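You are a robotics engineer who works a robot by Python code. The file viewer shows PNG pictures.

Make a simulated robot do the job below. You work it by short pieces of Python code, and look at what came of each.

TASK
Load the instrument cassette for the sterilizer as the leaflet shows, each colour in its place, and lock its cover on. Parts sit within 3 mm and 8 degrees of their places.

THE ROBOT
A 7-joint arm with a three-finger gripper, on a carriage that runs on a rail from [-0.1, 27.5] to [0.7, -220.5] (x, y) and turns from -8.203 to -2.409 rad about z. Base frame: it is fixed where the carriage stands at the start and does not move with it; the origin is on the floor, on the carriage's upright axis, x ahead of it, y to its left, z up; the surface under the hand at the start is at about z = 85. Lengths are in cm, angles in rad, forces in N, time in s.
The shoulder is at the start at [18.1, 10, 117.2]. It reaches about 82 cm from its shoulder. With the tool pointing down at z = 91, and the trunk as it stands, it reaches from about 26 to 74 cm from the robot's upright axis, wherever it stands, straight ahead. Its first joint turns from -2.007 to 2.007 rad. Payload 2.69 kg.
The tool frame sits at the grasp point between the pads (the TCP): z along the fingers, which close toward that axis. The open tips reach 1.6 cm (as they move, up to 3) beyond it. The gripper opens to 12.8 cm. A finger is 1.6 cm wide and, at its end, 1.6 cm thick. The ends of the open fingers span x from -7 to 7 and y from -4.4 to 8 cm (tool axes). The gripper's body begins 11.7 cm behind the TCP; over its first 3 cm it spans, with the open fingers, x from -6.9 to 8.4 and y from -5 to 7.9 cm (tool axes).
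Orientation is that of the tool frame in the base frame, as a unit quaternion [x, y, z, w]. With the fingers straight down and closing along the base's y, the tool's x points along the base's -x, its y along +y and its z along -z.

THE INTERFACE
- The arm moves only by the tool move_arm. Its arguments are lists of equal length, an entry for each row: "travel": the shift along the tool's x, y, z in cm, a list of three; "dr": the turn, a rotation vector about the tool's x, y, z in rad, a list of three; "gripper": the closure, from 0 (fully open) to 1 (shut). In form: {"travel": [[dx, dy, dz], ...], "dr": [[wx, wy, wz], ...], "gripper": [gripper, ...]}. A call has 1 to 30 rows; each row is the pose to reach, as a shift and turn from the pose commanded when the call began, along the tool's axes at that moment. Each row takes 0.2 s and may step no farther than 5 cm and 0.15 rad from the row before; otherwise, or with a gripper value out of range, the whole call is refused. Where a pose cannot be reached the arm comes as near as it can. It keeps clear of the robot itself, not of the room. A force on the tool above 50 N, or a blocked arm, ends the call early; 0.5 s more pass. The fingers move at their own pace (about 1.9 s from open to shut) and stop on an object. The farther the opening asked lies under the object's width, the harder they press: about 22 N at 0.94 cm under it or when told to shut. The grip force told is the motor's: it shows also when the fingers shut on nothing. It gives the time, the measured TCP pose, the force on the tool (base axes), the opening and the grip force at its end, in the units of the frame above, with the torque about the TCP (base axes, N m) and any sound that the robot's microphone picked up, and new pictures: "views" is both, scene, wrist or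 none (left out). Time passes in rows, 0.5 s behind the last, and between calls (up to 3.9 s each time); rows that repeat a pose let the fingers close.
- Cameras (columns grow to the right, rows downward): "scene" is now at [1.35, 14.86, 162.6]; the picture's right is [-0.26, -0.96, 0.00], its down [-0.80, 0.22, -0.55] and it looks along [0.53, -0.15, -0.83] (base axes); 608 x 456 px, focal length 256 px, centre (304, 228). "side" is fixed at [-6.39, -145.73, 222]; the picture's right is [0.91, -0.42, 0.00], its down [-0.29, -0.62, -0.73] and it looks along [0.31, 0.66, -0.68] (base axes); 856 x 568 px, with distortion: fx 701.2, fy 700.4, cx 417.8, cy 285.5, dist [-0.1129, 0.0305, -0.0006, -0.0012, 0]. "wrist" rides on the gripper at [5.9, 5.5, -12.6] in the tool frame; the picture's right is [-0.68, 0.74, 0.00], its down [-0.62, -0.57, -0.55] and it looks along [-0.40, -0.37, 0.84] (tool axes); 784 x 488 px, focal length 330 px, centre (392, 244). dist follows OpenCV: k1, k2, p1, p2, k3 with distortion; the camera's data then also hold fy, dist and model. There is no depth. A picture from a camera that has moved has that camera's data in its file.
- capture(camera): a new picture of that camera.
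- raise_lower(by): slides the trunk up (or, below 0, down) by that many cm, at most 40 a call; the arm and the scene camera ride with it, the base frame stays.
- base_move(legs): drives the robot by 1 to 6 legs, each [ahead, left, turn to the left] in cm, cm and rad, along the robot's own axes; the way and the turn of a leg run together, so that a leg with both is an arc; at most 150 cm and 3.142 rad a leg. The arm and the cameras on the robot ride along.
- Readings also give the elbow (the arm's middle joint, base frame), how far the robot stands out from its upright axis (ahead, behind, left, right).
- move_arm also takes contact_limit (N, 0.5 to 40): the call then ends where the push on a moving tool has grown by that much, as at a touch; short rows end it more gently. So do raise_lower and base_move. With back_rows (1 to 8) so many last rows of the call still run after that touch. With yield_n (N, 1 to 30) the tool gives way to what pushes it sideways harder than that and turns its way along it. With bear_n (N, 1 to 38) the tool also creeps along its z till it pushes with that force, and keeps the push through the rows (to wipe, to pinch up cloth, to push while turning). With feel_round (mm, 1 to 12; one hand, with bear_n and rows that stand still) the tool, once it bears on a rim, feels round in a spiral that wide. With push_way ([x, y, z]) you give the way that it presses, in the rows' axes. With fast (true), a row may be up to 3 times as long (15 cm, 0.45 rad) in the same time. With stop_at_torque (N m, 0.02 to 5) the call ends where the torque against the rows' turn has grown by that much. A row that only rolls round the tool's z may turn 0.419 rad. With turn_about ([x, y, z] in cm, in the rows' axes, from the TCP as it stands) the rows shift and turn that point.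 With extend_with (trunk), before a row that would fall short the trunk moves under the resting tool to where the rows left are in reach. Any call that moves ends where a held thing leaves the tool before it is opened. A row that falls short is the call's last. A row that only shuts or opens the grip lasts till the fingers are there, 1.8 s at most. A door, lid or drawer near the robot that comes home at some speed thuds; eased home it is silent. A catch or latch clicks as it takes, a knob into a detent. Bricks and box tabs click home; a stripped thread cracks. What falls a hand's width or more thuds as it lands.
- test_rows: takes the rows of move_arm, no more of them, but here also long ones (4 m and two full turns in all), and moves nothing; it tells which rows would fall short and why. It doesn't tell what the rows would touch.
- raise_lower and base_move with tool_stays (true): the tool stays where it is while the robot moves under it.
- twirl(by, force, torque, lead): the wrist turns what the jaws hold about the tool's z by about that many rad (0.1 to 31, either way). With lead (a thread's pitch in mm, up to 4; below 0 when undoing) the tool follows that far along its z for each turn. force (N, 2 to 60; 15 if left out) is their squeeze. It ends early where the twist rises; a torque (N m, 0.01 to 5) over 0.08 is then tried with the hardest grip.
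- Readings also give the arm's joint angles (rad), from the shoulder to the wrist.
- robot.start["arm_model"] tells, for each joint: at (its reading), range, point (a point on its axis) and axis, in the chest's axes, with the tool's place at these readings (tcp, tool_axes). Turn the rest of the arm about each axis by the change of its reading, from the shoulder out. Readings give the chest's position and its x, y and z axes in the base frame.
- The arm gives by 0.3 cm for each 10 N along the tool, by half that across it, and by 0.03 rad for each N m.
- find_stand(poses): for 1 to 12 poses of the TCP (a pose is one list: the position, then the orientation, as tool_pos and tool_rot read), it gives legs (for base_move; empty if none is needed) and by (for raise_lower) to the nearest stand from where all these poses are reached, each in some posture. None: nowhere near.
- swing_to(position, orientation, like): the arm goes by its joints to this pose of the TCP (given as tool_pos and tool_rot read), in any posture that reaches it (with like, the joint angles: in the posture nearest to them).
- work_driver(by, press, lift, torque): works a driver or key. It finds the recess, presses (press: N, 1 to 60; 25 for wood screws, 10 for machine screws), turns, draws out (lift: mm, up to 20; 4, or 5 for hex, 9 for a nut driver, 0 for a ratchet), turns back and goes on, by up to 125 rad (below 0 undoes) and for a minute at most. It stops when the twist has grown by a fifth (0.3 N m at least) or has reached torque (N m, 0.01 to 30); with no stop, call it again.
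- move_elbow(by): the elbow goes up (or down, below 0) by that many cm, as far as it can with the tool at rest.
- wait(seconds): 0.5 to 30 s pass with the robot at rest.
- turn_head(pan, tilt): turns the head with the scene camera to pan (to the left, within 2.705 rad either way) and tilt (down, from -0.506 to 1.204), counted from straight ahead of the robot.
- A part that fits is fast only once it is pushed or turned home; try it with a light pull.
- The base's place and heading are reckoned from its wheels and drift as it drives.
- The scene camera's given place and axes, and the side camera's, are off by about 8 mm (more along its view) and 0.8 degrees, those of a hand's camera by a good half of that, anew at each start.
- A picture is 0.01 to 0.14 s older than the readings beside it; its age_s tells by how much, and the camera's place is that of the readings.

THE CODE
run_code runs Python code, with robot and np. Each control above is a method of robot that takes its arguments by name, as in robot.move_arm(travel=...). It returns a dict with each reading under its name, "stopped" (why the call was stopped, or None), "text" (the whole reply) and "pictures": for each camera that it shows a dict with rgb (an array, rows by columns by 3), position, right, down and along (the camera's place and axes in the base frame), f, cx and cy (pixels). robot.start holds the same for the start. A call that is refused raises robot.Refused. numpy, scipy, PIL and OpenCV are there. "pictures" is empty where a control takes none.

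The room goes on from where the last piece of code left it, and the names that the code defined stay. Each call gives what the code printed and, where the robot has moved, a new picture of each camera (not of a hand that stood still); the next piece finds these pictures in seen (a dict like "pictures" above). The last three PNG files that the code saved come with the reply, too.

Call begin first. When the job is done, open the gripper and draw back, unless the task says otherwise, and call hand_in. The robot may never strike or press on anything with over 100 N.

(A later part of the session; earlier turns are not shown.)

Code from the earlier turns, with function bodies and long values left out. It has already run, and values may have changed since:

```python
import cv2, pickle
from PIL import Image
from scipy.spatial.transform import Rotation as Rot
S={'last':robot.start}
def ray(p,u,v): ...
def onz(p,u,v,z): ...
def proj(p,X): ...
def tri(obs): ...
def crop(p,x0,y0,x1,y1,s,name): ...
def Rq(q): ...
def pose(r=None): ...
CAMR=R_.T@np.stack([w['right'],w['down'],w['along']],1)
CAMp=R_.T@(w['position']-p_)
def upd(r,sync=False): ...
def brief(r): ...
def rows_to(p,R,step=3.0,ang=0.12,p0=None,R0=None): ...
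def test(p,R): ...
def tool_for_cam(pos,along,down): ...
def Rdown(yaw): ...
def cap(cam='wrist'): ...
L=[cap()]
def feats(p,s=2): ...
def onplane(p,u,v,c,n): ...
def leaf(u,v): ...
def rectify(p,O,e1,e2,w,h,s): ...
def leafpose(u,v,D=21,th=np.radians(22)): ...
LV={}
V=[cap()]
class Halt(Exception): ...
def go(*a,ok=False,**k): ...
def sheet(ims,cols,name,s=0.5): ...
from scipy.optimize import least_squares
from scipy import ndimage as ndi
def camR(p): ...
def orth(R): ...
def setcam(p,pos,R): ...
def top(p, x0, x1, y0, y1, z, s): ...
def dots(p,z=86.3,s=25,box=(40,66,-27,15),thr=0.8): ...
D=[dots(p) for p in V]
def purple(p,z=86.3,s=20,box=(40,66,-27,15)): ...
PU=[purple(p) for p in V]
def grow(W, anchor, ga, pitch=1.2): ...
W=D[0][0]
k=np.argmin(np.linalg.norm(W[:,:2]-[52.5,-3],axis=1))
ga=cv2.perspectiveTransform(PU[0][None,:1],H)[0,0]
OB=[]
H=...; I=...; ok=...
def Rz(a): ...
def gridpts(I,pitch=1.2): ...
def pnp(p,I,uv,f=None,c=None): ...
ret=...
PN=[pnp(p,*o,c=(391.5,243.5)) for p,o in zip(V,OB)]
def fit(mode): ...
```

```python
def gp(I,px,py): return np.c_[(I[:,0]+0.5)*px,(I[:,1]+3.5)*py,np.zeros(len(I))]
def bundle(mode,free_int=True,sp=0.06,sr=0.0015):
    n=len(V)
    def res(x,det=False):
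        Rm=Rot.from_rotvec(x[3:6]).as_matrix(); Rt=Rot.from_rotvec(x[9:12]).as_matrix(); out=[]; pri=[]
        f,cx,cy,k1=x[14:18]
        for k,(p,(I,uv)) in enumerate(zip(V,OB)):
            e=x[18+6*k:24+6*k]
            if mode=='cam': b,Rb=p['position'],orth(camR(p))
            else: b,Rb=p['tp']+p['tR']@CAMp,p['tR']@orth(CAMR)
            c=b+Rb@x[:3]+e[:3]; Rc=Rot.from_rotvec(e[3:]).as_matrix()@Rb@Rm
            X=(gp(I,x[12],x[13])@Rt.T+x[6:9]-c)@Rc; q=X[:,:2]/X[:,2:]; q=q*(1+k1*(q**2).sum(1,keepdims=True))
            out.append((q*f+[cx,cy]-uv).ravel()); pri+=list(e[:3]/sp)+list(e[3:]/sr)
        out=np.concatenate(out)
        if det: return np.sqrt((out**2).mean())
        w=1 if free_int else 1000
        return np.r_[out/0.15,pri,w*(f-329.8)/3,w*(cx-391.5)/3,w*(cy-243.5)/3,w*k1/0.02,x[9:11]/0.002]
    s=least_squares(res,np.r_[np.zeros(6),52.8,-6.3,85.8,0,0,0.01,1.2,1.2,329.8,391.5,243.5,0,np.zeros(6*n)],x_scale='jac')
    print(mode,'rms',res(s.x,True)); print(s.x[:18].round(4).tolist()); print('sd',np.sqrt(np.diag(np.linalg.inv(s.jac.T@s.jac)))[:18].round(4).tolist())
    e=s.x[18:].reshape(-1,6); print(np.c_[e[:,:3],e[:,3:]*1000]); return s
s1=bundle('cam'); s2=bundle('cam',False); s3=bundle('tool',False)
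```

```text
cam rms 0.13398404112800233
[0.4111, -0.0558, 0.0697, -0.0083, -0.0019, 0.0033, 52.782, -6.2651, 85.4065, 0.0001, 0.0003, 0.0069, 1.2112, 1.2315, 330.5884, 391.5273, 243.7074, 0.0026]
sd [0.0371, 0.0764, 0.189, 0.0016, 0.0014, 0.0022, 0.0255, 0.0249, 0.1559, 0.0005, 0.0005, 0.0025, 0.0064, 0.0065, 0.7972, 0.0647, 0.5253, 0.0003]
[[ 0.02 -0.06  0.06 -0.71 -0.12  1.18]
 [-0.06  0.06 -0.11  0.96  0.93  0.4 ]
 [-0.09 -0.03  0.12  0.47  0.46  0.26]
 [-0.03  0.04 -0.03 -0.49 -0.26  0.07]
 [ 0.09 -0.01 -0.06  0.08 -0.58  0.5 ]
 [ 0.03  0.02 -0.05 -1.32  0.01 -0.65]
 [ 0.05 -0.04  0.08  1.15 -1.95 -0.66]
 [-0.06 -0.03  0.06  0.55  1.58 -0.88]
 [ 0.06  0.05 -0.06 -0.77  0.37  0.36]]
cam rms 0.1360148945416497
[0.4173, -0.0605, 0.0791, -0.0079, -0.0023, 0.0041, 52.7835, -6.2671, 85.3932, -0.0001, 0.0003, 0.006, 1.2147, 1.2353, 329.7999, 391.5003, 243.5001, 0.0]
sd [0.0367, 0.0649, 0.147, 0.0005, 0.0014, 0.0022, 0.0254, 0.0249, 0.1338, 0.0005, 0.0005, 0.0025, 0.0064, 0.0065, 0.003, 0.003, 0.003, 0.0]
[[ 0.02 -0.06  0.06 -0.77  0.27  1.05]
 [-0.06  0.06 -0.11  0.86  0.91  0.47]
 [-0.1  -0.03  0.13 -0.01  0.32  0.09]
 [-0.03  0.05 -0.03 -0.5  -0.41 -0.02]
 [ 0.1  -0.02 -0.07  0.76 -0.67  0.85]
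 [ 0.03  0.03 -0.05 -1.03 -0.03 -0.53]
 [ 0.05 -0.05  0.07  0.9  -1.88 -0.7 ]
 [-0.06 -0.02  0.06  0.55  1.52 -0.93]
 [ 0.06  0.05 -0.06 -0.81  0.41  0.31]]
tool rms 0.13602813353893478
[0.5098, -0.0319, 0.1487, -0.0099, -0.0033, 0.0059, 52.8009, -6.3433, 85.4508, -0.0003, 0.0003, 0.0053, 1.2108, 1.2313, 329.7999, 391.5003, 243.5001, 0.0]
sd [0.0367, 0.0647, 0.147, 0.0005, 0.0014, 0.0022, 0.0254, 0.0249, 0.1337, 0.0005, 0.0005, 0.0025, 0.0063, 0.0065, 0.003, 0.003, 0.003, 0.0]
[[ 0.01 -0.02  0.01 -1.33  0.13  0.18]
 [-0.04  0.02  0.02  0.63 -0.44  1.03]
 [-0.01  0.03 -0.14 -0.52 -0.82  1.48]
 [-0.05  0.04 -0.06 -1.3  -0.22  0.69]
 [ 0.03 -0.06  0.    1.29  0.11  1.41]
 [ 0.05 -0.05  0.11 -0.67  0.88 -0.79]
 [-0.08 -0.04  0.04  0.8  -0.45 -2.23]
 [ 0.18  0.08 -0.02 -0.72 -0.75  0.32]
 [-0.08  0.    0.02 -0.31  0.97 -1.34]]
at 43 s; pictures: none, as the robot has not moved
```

```python
allp=V+L+list(LV.values())
CAMp=np.mean([p['tR'].T@(p['position']-p['tp']) for p in allp],0)
CAMR=orth(np.mean([p['tR'].T@camR(p) for p in allp],0)); print(CAMp,CAMR.round(4).tolist())
def toolavg(p):
    Rc=orth(camR(p)) if 'raw' not in p else p['raw'][1]; pc=p['position'] if 'raw' not in p else p['raw'][0]
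    R=orth(Rc@CAMR.T+p['tR']); return 0.5*(pc-R@CAMp+p['tp']),R
def bundle2(Vs,OBs,sp=0.05,sr=0.0009):
    n=len(Vs); TA=[toolavg(p) for p in Vs]
    def res(x,det=False):
        Rm=CAMR@Rot.from_rotvec(x[3:6]).as_matrix(); Rt=Rot.from_rotvec(x[9:12]).as_matrix(); out=[]; pri=[]
        for k,((b,Rb),(I,uv)) in enumerate(zip(TA,OBs)):
            e=x[14+6*k:20+6*k]
            c=b+Rb@x[:3]+e[:3]; Rc=Rot.from_rotvec(e[3:]).as_matrix()@Rb@Rm
            X=(gp(I,x[12],x[13])@Rt.T+x[6:9]-c)@Rc; q=X[:,:2]/X[:,2:]
            out.append((q*329.8+[391.5,243.5]-uv).ravel()); pri+=list(e[:3]/sp)+list(e[3:]/sr)
        out=np.concatenate(out)
        if det: return np.sqrt((out**2).mean())
        return np.r_[out/0.15,pri,x[9:11]/0.0005]
    s=least_squares(res,np.r_[CAMp,0,0,0,52.8,-6.3,85.4,0,0,0.006,1.214,1.232,np.zeros(6*n)],x_scale='jac')
    print('rms',res(s.x,True)); print(s.x[:14].round(4).tolist()); print('sd',np.sqrt(np.diag(np.linalg.inv(s.jac.T@s.jac)))[:14].round(4).tolist())
    e=s.x[14:].reshape(-1,6); print('pose noise',e[:,:3].std(0),e[:,3:].std(0)*1000); return s
s=bundle2(V,OB)
def setcal(s):
    global MP,MR,TO,TR,PX,PY
    MP=s.x[:3].copy(); MR=CAMR@Rot.from_rotvec(s.x[3:6]).as_matrix(); TO=s.x[6:9].copy(); TR=Rz(s.x[11]); PX,PY=s.x[12:14]
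setcal(s)
def fix(p):
    q=dict(p)
    if 'raw' not in q: q['raw']=(np.array(p['position']),orth(camR(p)))
    b,R=toolavg(q); q=setcam(q,b+R@MP,R@MR); q['cx'],q['cy'],q['f']=391.5,243.5,329.8; q['T']=(b,R); return q
def T2W(x,y,z=0): return TO+TR@np.array([x,y,z],float)
def W2T(X): return (np.asarray(X)-TO)@TR
def ttop(p,x0,x1,y0,y1,z,s): return rectify(p,T2W(x1,y1,z),-TR[:,1],-TR[:,0],y1-y0,x1-x0,s)
def loc(p,verbose=False):
    p=fix(p)
    for it in range(2):
        W,uv=dots(p,TO[2]); Tt=W2T(W); G=np.c_[Tt[:,0]/PX-.5,Tt[:,1]/PY-3.5]; I=np.round(G)
        e=G-I; e0=np.median(e,0); ok=(np.linalg.norm(e-e0,axis=1)<(0.12 if it==0 else 0.05))&(I[:,0]>=-7)&(I[:,0]<=6)&(I[:,1]>=-17)&(I[:,1]<=10)
        if ok.sum()<12: print('loc: few dots',ok.sum()); return p
        X=gp(I[ok],PX,PY)@TR.T+TO; u=uv[ok]; p0=fix(p); c0,R0=p0['position'],camR(p0)
        def res(e):
            Y=(X-c0-e[:3])@(Rot.from_rotvec(e[3:]).as_matrix()@R0)
            return np.r_[((Y[:,:2]/Y[:,2:]*329.8+[391.5,243.5]-u)/0.15).ravel(),e[:3]/0.07,e[3:]/0.0015]
        s=least_squares(res,np.zeros(6),loss='soft_l1',f_scale=2); e=s.x
        Rc=Rot.from_rotvec(e[3:]).as_matrix()@R0; p=setcam(p,c0+e[:3],Rc)
    Rt=Rc@MR.T; p['T']=(p['position']-Rt@MP,Rt); p['ob']=(I[ok],u)
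    if verbose: print('loc n',ok.sum(),'d',e[:3],e[3:]*1000,'rms',np.sqrt((s.fun[:-6]**2).mean())*.15)
    return p
VL=[loc(p,True) for p in V]
def grid_ticks(im,x0,x1,y0,y1,s,step=1):
    im=im.copy()
    for x in np.arange(np.ceil(x0/step)*step,x1,step):
        r=int(round((x1-x)*s)); cv2.line(im,(0,r),(8,r),(255,0,0),1); cv2.putText(im,'%g'%x,(10,r+4),0,0.4,(255,0,0),1)
    for y in np.arange(np.ceil(y0/step)*step,y1,step):
        c=int(round((y1-y)*s)); cv2.line(im,(c,0),(c,8),(255,0,0),1); cv2.putText(im,'%g'%y,(c-8,20),0,0.4,(255,0,0),1)
    return im
Image.fromarray(grid_ticks(ttop(VL[0],-11,11,-20,20,0,40),-11,11,-20,20,40)).save('a.png')
```

```text
[  5.96   5.5  -12.69] [[-0.6765, -0.6154, -0.4044], [0.7364, -0.5655, -0.3714], [-0.0001, -0.5491, 0.8358]]
rms 0.13608340579692477
[5.6761, 5.7884, -12.5568, -0.0081, -0.003, 0.0053, 52.7938, -6.3037, 85.4175, -0.0001, 0.0002, 0.0048, 1.2126, 1.2332]
sd [0.0464, 0.0443, 0.1206, 0.0003, 0.0009, 0.0015, 0.0194, 0.0189, 0.112, 0.0003, 0.0003, 0.0017, 0.0053, 0.0054]
pose noise [0.04 0.03 0.03] [0.65 0.44 0.79]
loc n 214 d [ 0.01 -0.05  0.03] [-0.64  0.18  0.51] rms 0.13641015621361405
loc n 166 d [-0.06  0.04 -0.05] [ 0.92 -0.4   0.62] rms 0.13368653605255962
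loc n 194 d [-0.08 -0.   -0.01] [-0.05 -1.21  0.58] rms 0.12171743922566891
loc n 184 d [-0.05  0.04 -0.05] [-0.66 -0.68  0.34] rms 0.14585378498581053
loc n 203 d [ 0.06 -0.04 -0.04] [ 1.04 -0.3   1.11] rms 0.11517101185019911
loc n 182 d [ 0.02 -0.02  0.04] [-0.17 -0.44 -0.72] rms 0.15726389567030422
loc n 148 d [-0.02 -0.04  0.05] [ 0.91 -1.03 -1.68] rms 0.15527186057216785
loc n 209 d [0.06 0.02 0.03] [ 0.06  0.02 -0.27] rms 0.10513241647502088
loc n 159 d [-0.02  0.03 -0.01] [-0.26  0.32 -0.55] rms 0.12475652854323083
at 43 s; pictures: a.png
```

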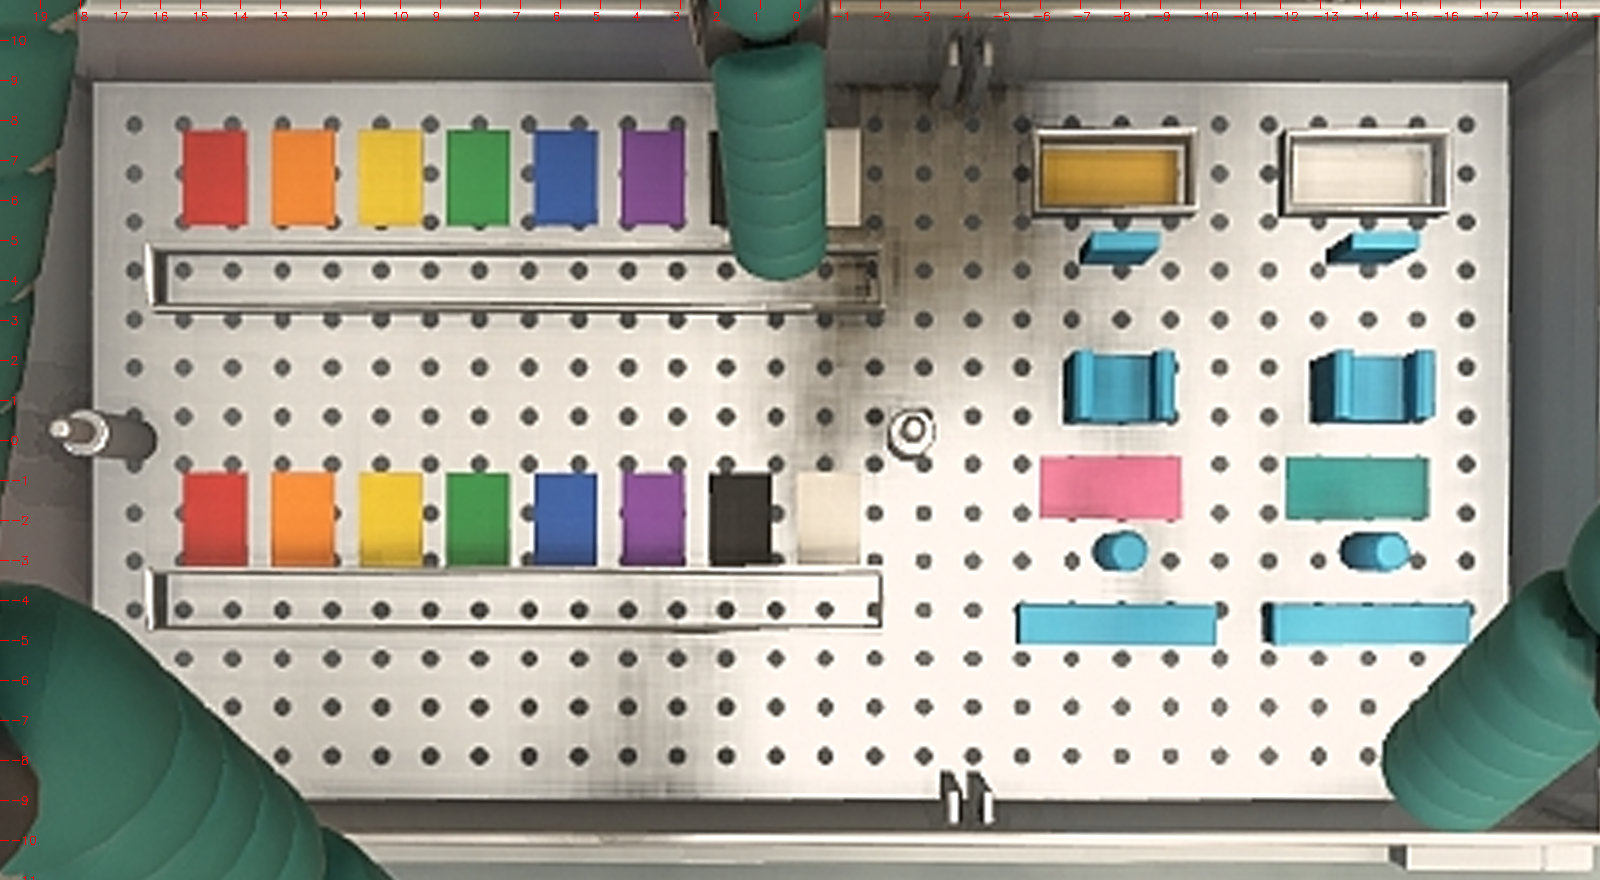

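```python
def look(x,y,yaw,z=96,off=5.0,hold=3,**k):
    # tool down, camera's nadir 'off' cm before the point (x,y) along its view
    R=Rdown(yaw); a=R@MR[:,2]; a=a[:2]/np.linalg.norm(a[:2]); c=(R@MP)[:2]
    p=np.r_[np.array([x,y])-a*off-c,z]
    t=test(p,R)
    if 'every row' not in t: print(p,t); raise Halt('reach')
    go(p,R,hold=hold,quiet=True,**k); return fix(cap())
def wtop(p,x0,x1,y0,y1,z,s,name=None,step=1):
    im=grid_ticks(top(p,x0,x1,y0,y1,z,s),x0,x1,y0,y1,s,step)
    if name: Image.fromarray(im).save(name)
    return im
go(R=Rdown(-1.0),quiet=True)
A1=look(49,-33,-0.83,96,5)
A2=look(49,-44,-0.83,98,8)
A3=look(66,-20,0.74,99,10)
wtop(A1,37,61,-48,-24,85,45,'a.png'); wtop(A2,37,75,-70,-36,85,30,'b.png'); wtop(A3,60,95,-52,0,85,25,'c.png',2)
```

```text
at 54 s; pictures: scene, wrist, side, a.png, b.png, c.png
```

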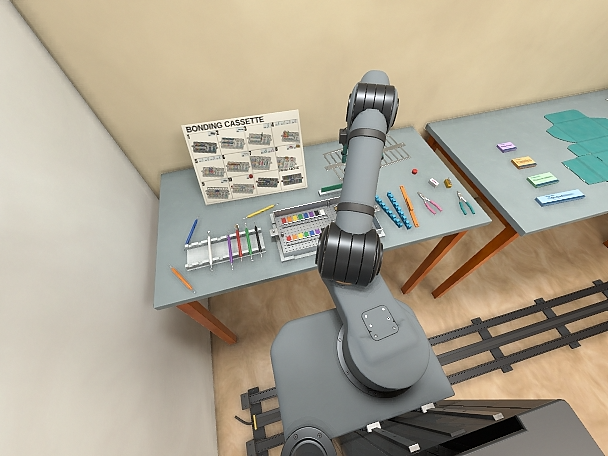

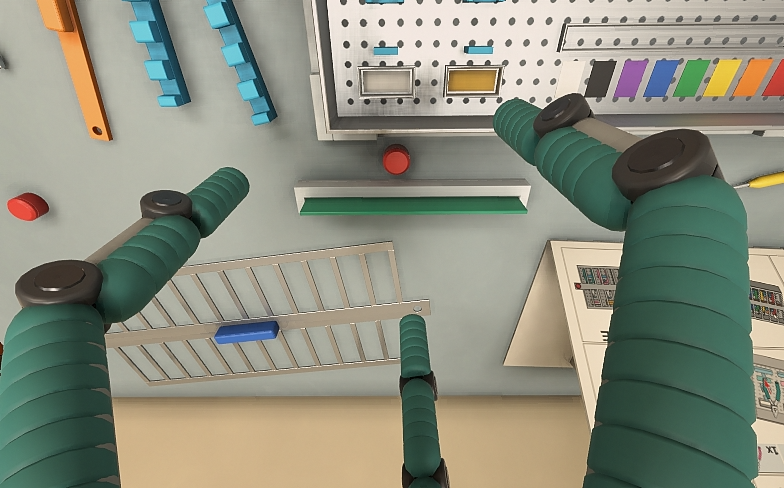

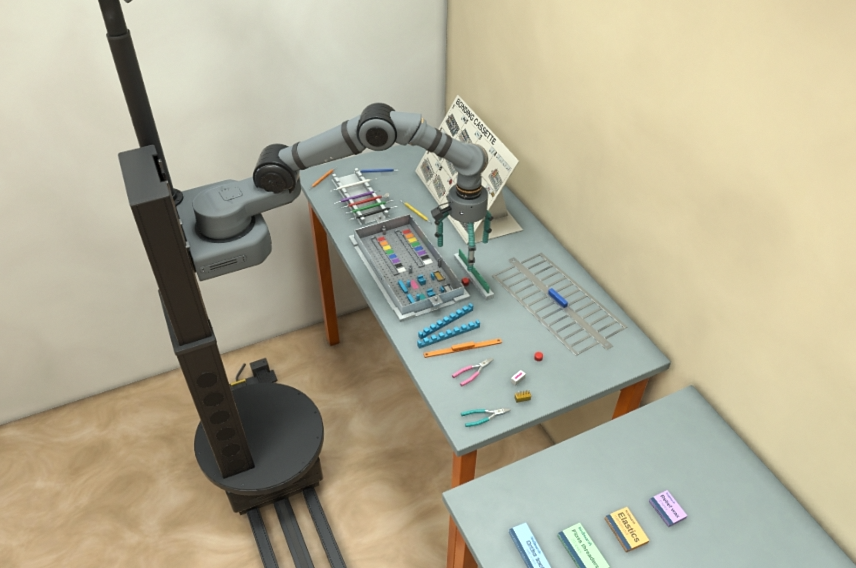

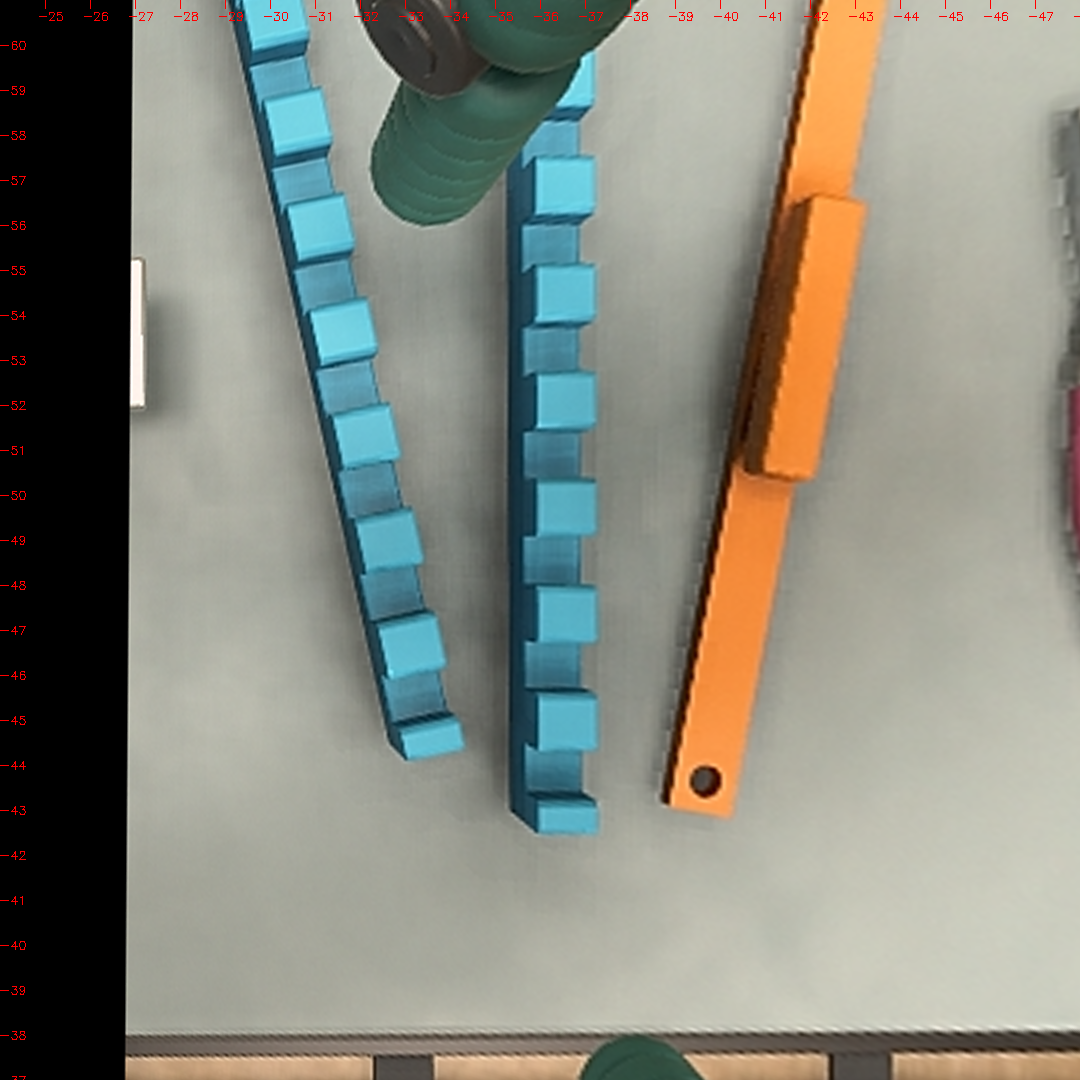

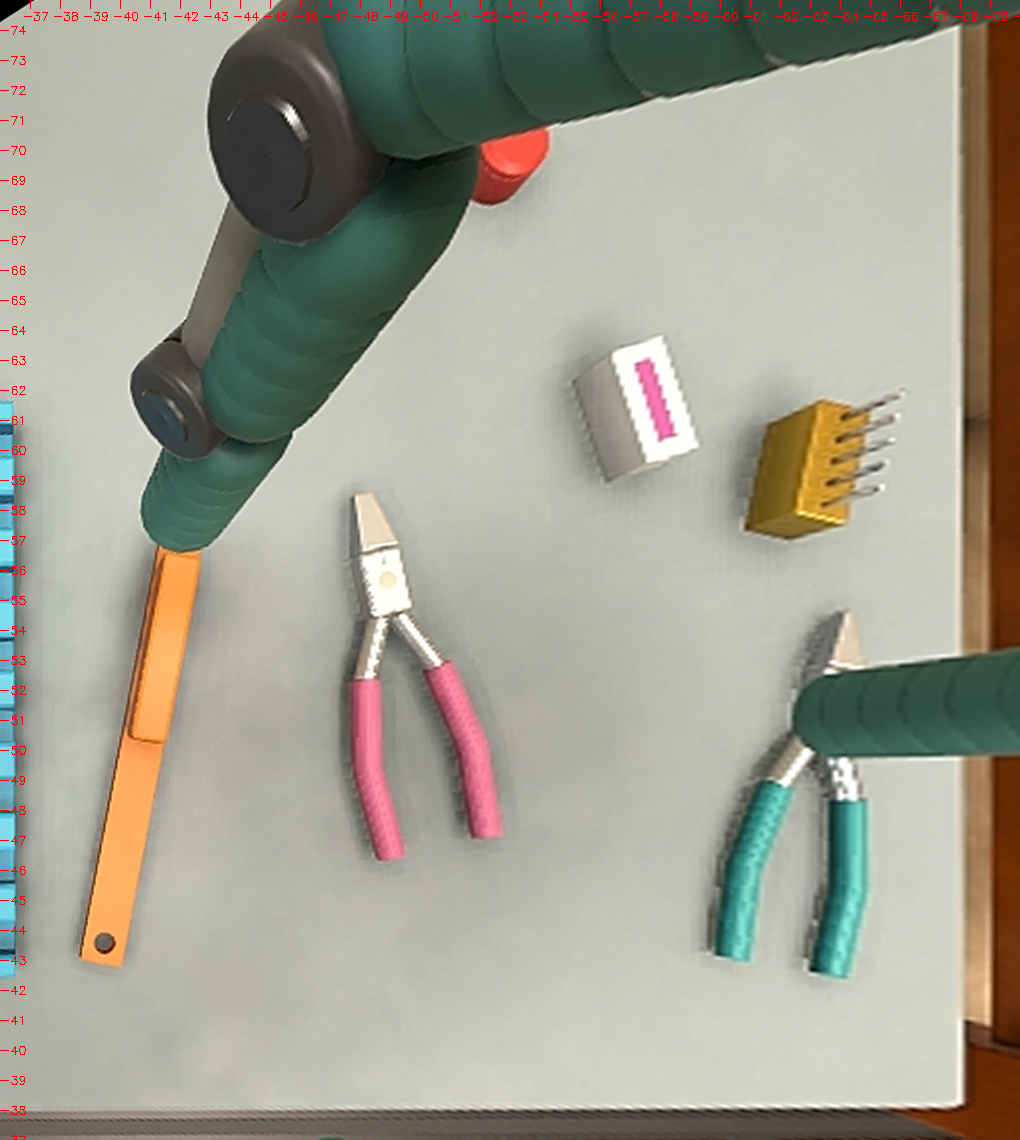

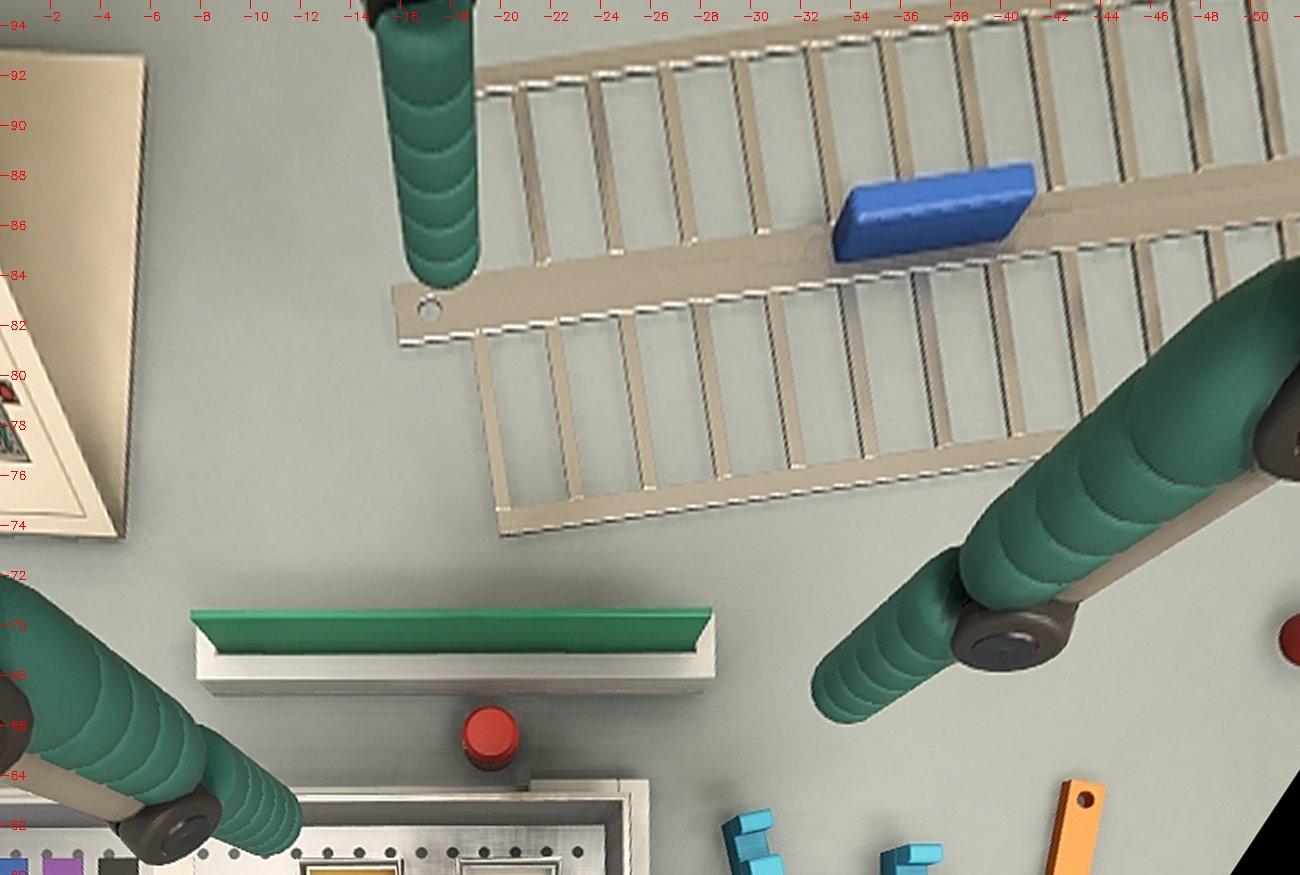

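```python
go([52,0,100],Rdown(1.3),quiet=True)
B1=look(51,22,2.2,97,6); print(S['last']['joint angles'])
B2=look(50,40,2.2,99,8)
B3=look(54,24,0.74,99,8)
wtop(B1,39,67,12,40,86.8,45,'a.png'); wtop(B2,36,76,28,58,85.4,30,'b.png'); wtop(B3,40,75,2,42,86,30,'c.png')
```

```text
[-0.86, 0.534, 0.696, 1.833, -0.183, 0.714, -2.063]
at 64 s; pictures: scene, wrist, side, a.png, b.png, c.png
```

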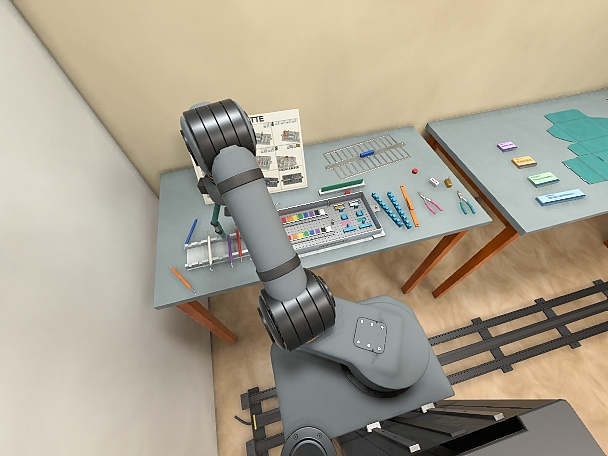

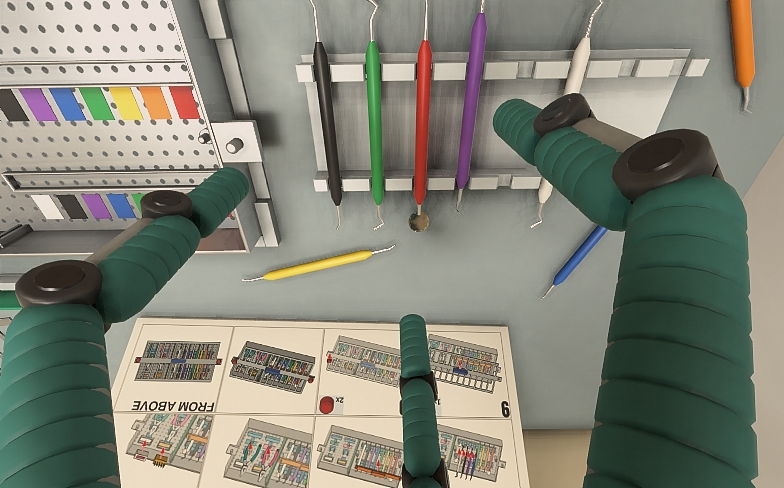

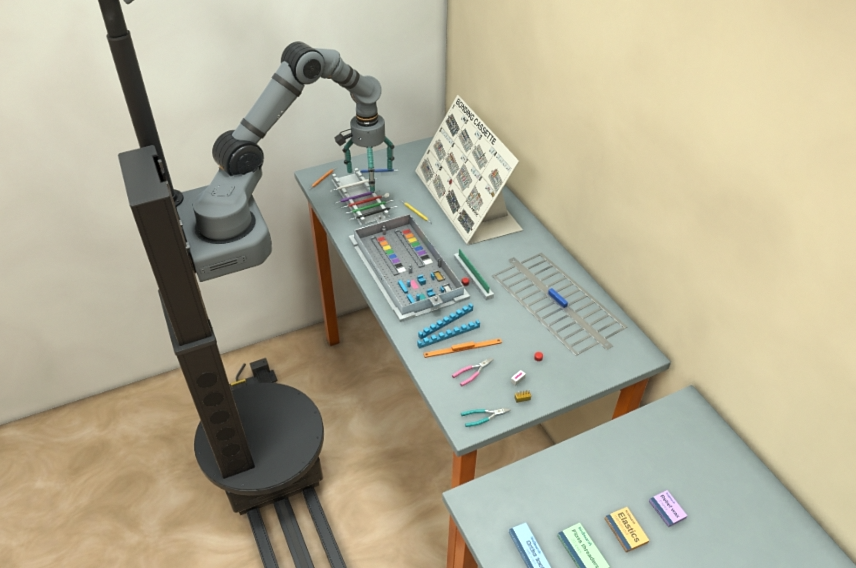

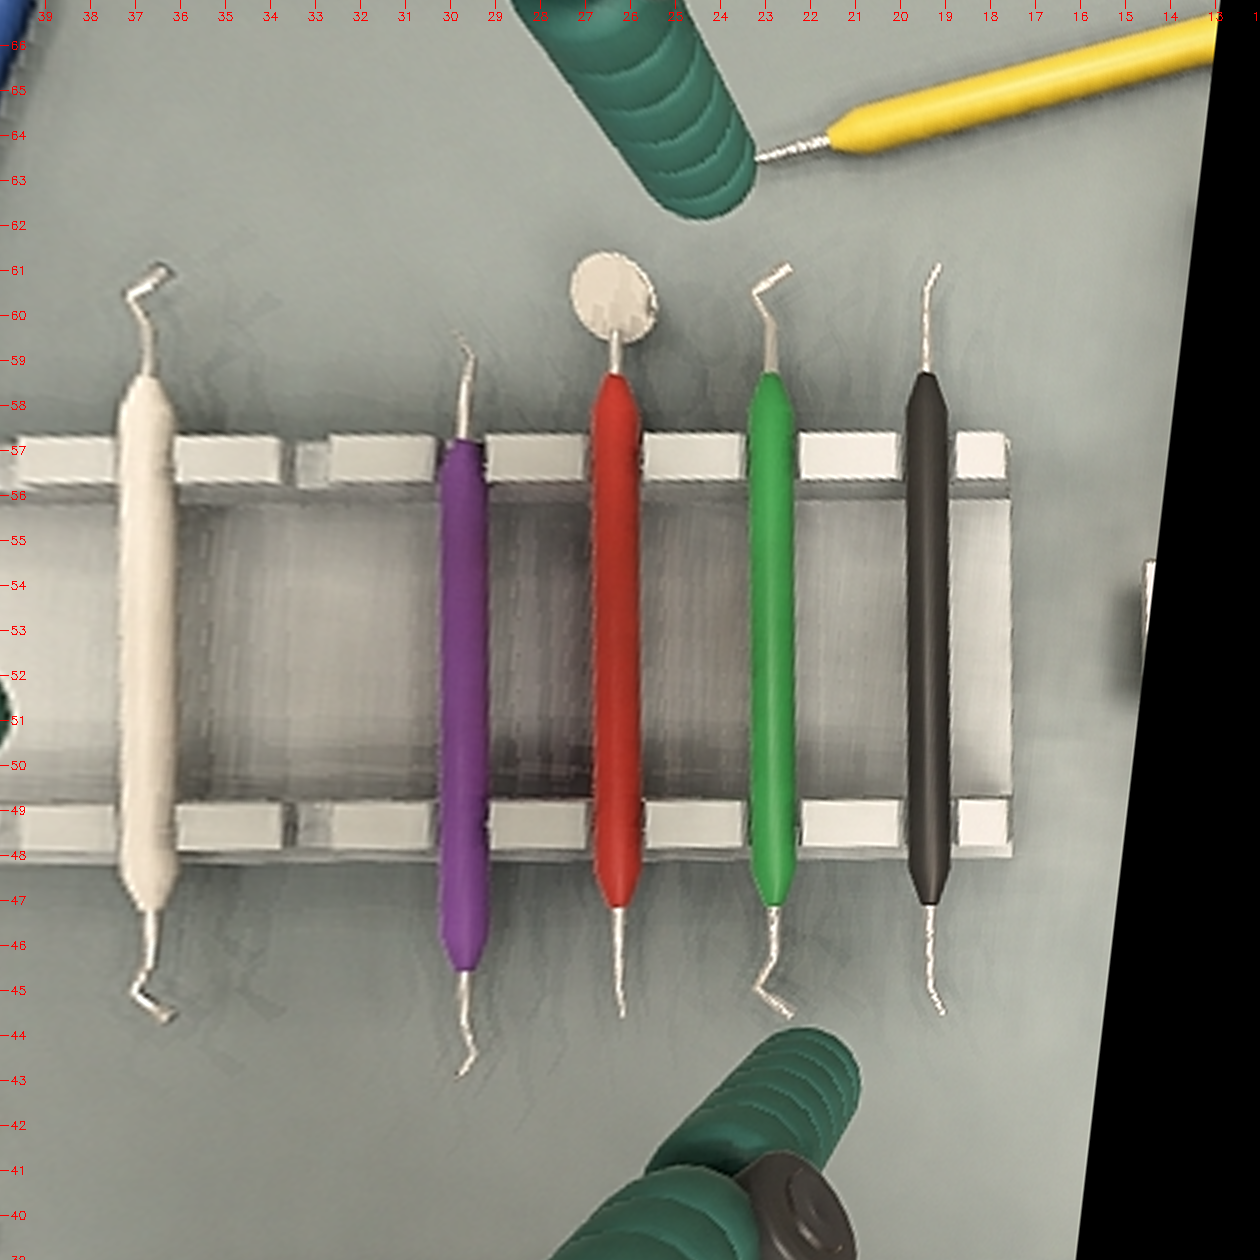

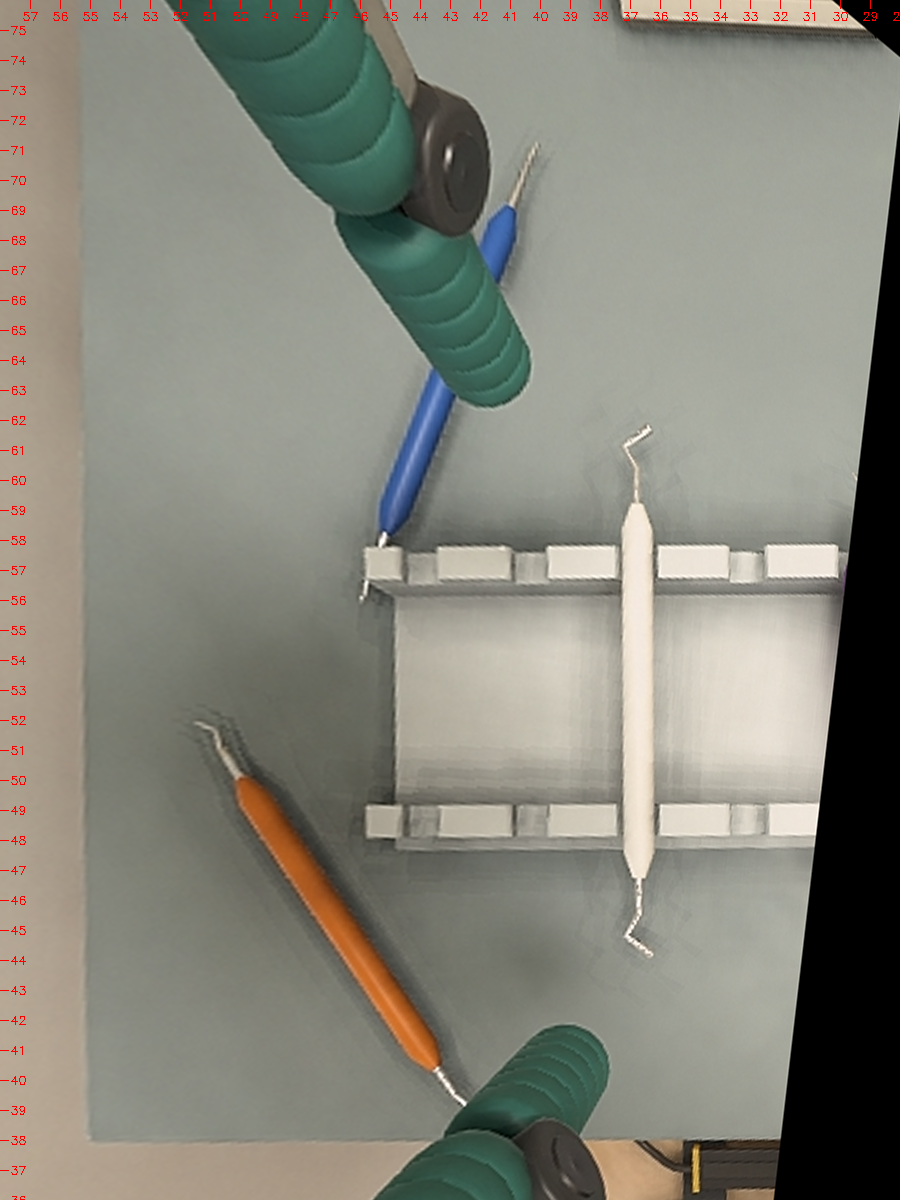

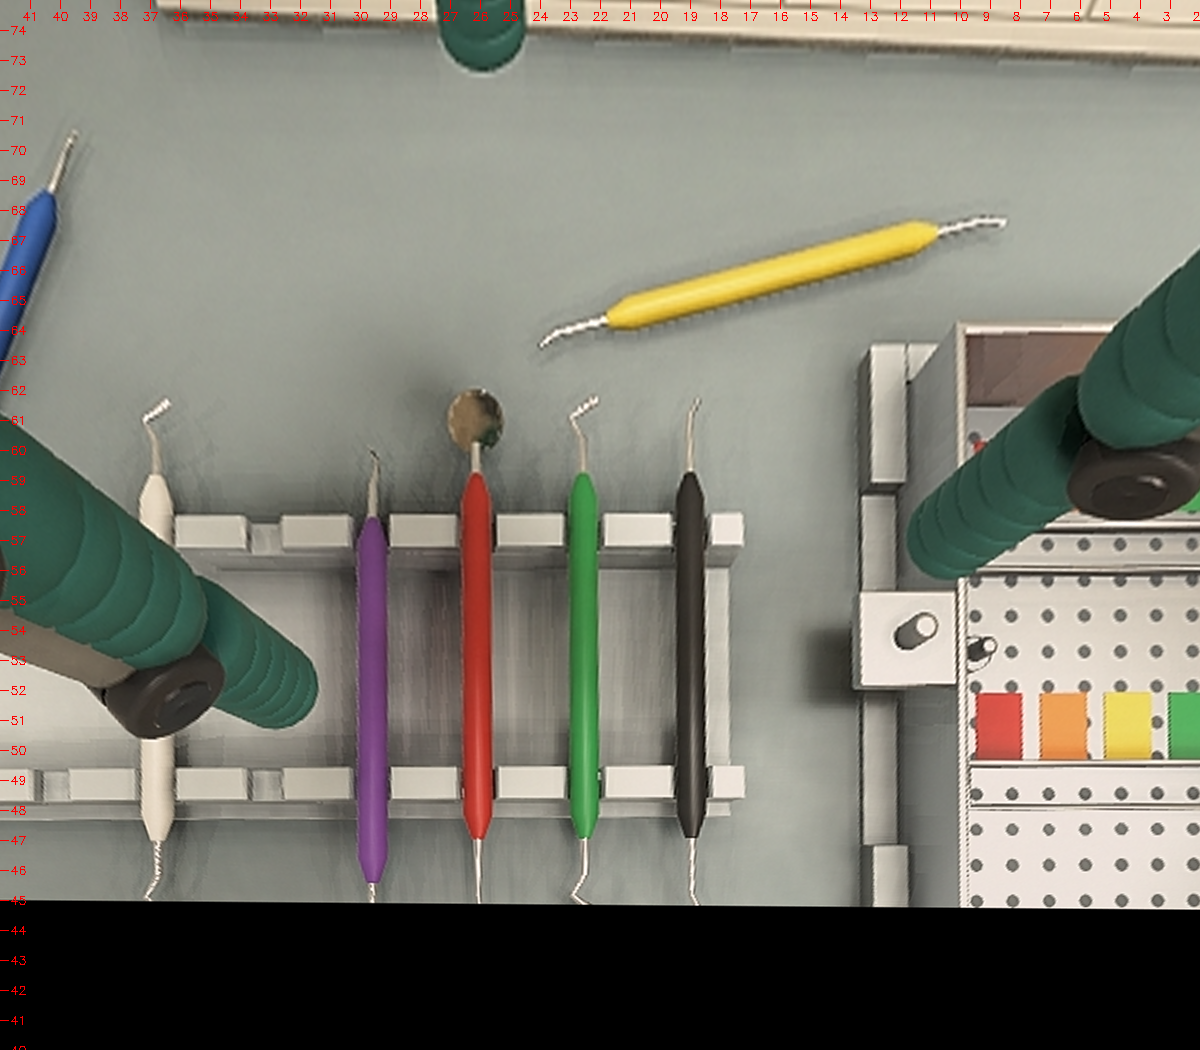

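```python
def gw(w): return float(np.clip(1-w/12.8,0,1))
go([52.8,0.7,97],Rdown(0),quiet=True)
FG=[]
for w_ in (6,4,3,2.1,1.2,0.5):
    r=go(g=gw(w_),hold=3,quiet=True); p=loc(cap()); FG.append(p); print(w_,r['gripper_width'],r['finger_force'],p['T'][0])
sheet([p['rgb'][100:400,220:560] for p in FG],3,'a.png',1.5)
```

```text
6 5.93 0.1 [52.88  0.61 97.19]
4 3.97 0.0 [52.88  0.61 97.19]
3 2.97 0.0 [52.87  0.61 97.19]
2.1 2.03 0.1 [52.87  0.61 97.19]
1.2 1.17 0.0 [52.88  0.61 97.18]
0.5 0.55 0.0 [52.88  0.61 97.19]
at 74 s; pictures: scene, wrist, side, a.png
```

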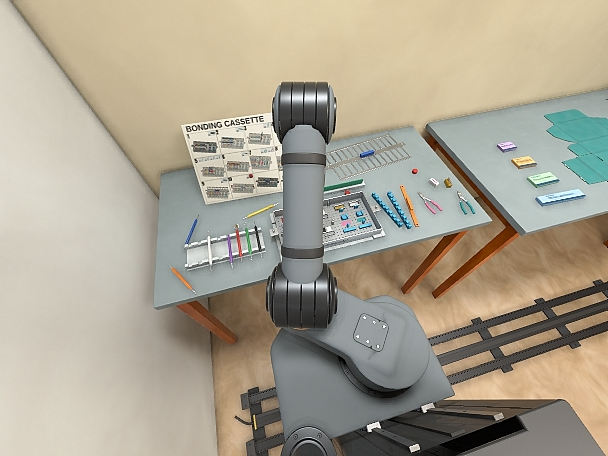

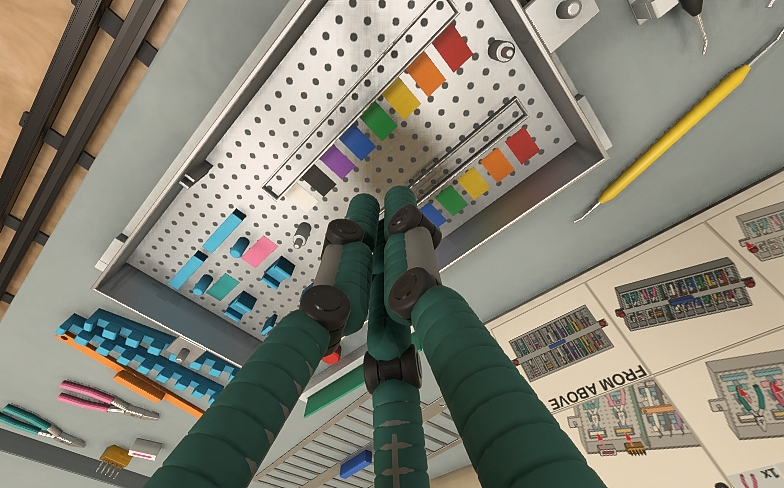

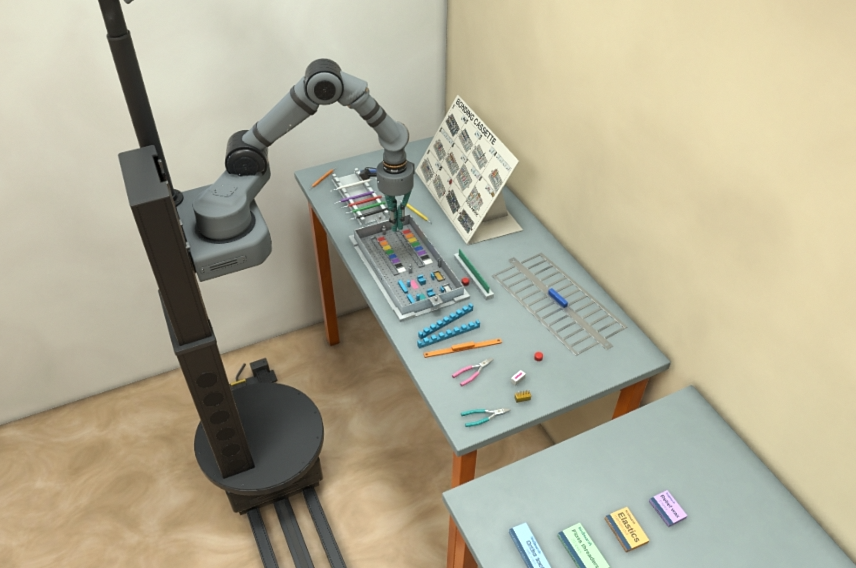

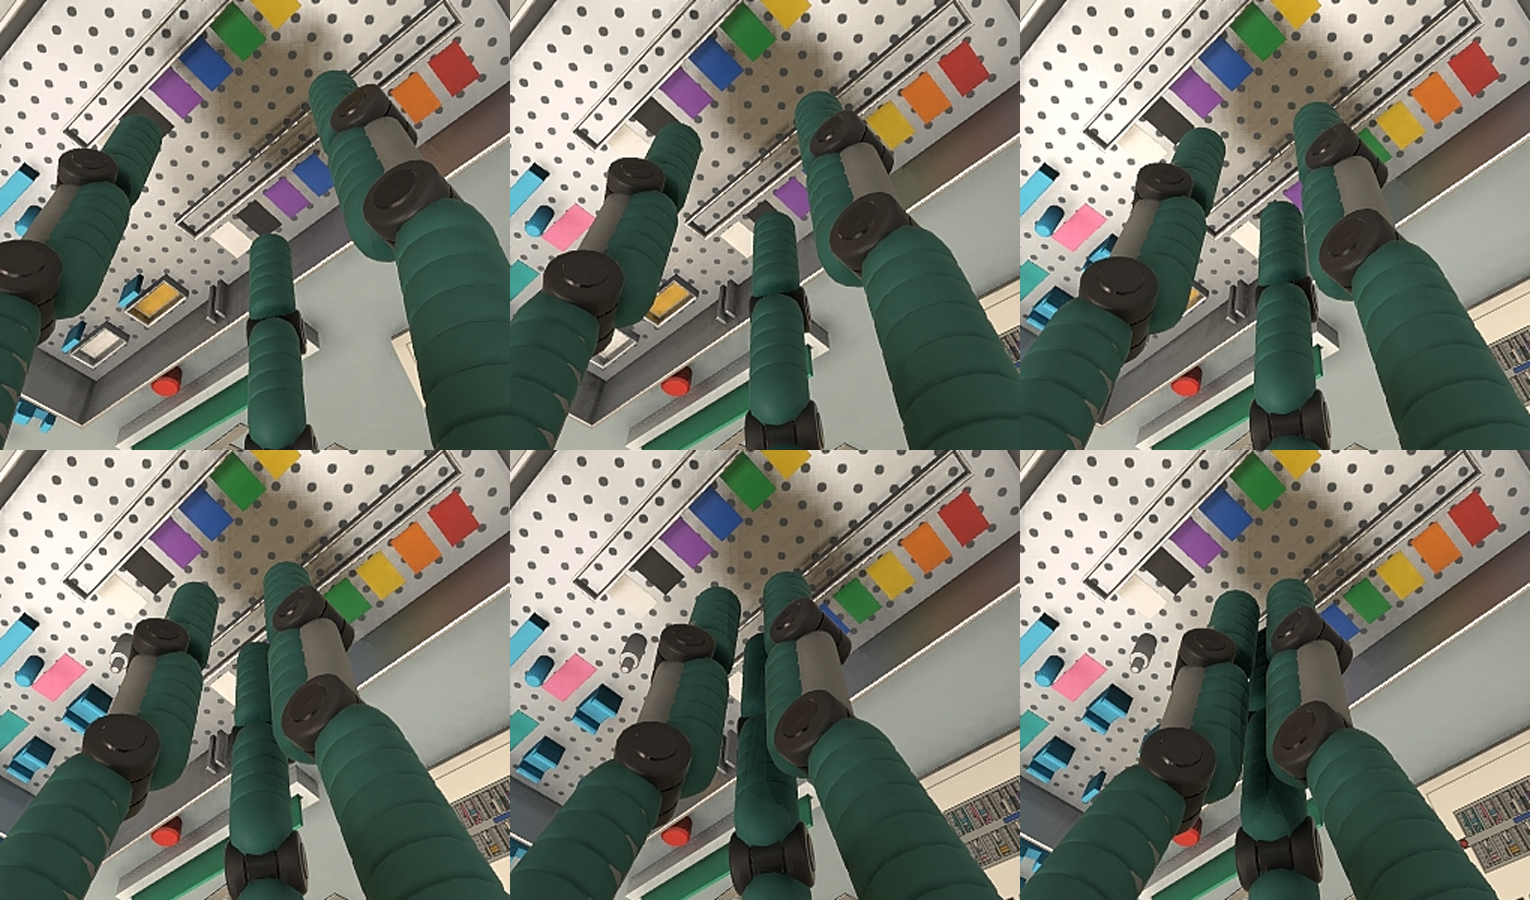

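```python
def touch(dz,limit=2.0,step=0.1,**k):
    r=go(S['cp']+[0,0,-dz],step=step,contact_limit=limit,ok=True,quiet=True,**k); brief(r); return r
go([52.8,0.7,90],g=gw(2.1),hold=2)
r=touch(3.0,2,0.1); print(r['text'])
p=loc(cap(),True); print('loc tool',p['T'][0],'floor',TO[2], 'reach',p['T'][0][2]-TO[2])
r=robot.wait(seconds=1); brief(r); PT=p
```

```text
t 75.2 pos [52.91  0.65 90.03] rv [-0.  1.  0. -0.] F [0.0, 0.0, 0.1] T [0.03, 0.0, 0.01] w 2.06 ff 0.1 stop None
STOP: stopped in row 23: the force on the tool changed by as much as was asked; the commanded pose now lies on the row's line, as far along as the tool got
t 80.3 pos [52.88  0.5  88.1 ] rv [-0.  1.  0. -0.] F [0.2, 0.5, -1.1] T [-0.02, 0.03, 0.0] w 2.06 ff 0.1 stop stopped in row 23: the force on the tool changed by as much as was asked; the commanded pose now lies on the row's line, as far along as the tool got
time_s: 80.3
tool_pos: [52.88, 0.5, 88.1]
tool_rot: [-0.001, 1.0, 0.0, -0.001]
force: [0.2, 0.5, -1.1]
ft_torque: [-0.02, 0.03, 0.0]
gripper_width: 2.06
finger_force: 0.1
joint angles: [-0.89, 1.192, 0.981, 1.726, -0.133, 0.504, -0.429]
elbow: [40.44, 4.57, 135.87]
joints allow a turn about the tool's z of: [3.491, -2.793]
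trunk travel left (down, up): [-84.5, 14.5]
robot x, y, heading: [-0.12, 0.19, -0.001]
stands out: [59.8, 21.8, 48.5, 241.5]
chest position: [-0.02, -0.01, 122.78]
chest axes: [[1.0, 0.0, 0.0001], [0.0, 1.0, 0.0], [-0.0001, 0.0, 1.0]]
head pan, tilt: [-0.267, 0.986]
stops so far: 1
stopped in row 23: the force on the tool changed by as much as was asked; the commanded pose now lies on the row's line, as far along as the tool got
loc n 118 d [-0.09  0.06  0.12] [-0.27 -0.19  0.96] rms 0.2188903027615234
loc tool [52.81  0.61 88.24] floor 85.41751267133796 reach 2.8234446547923397
t 81.3 pos [52.89  0.51 88.09] rv [-0.  1.  0. -0.] F [-0.1, -0.3, 0.7] T [0.02, 0.05, 0.02] w 2.06 ff 0.1 stop None
at 81 s; pictures: scene, wrist, side
```

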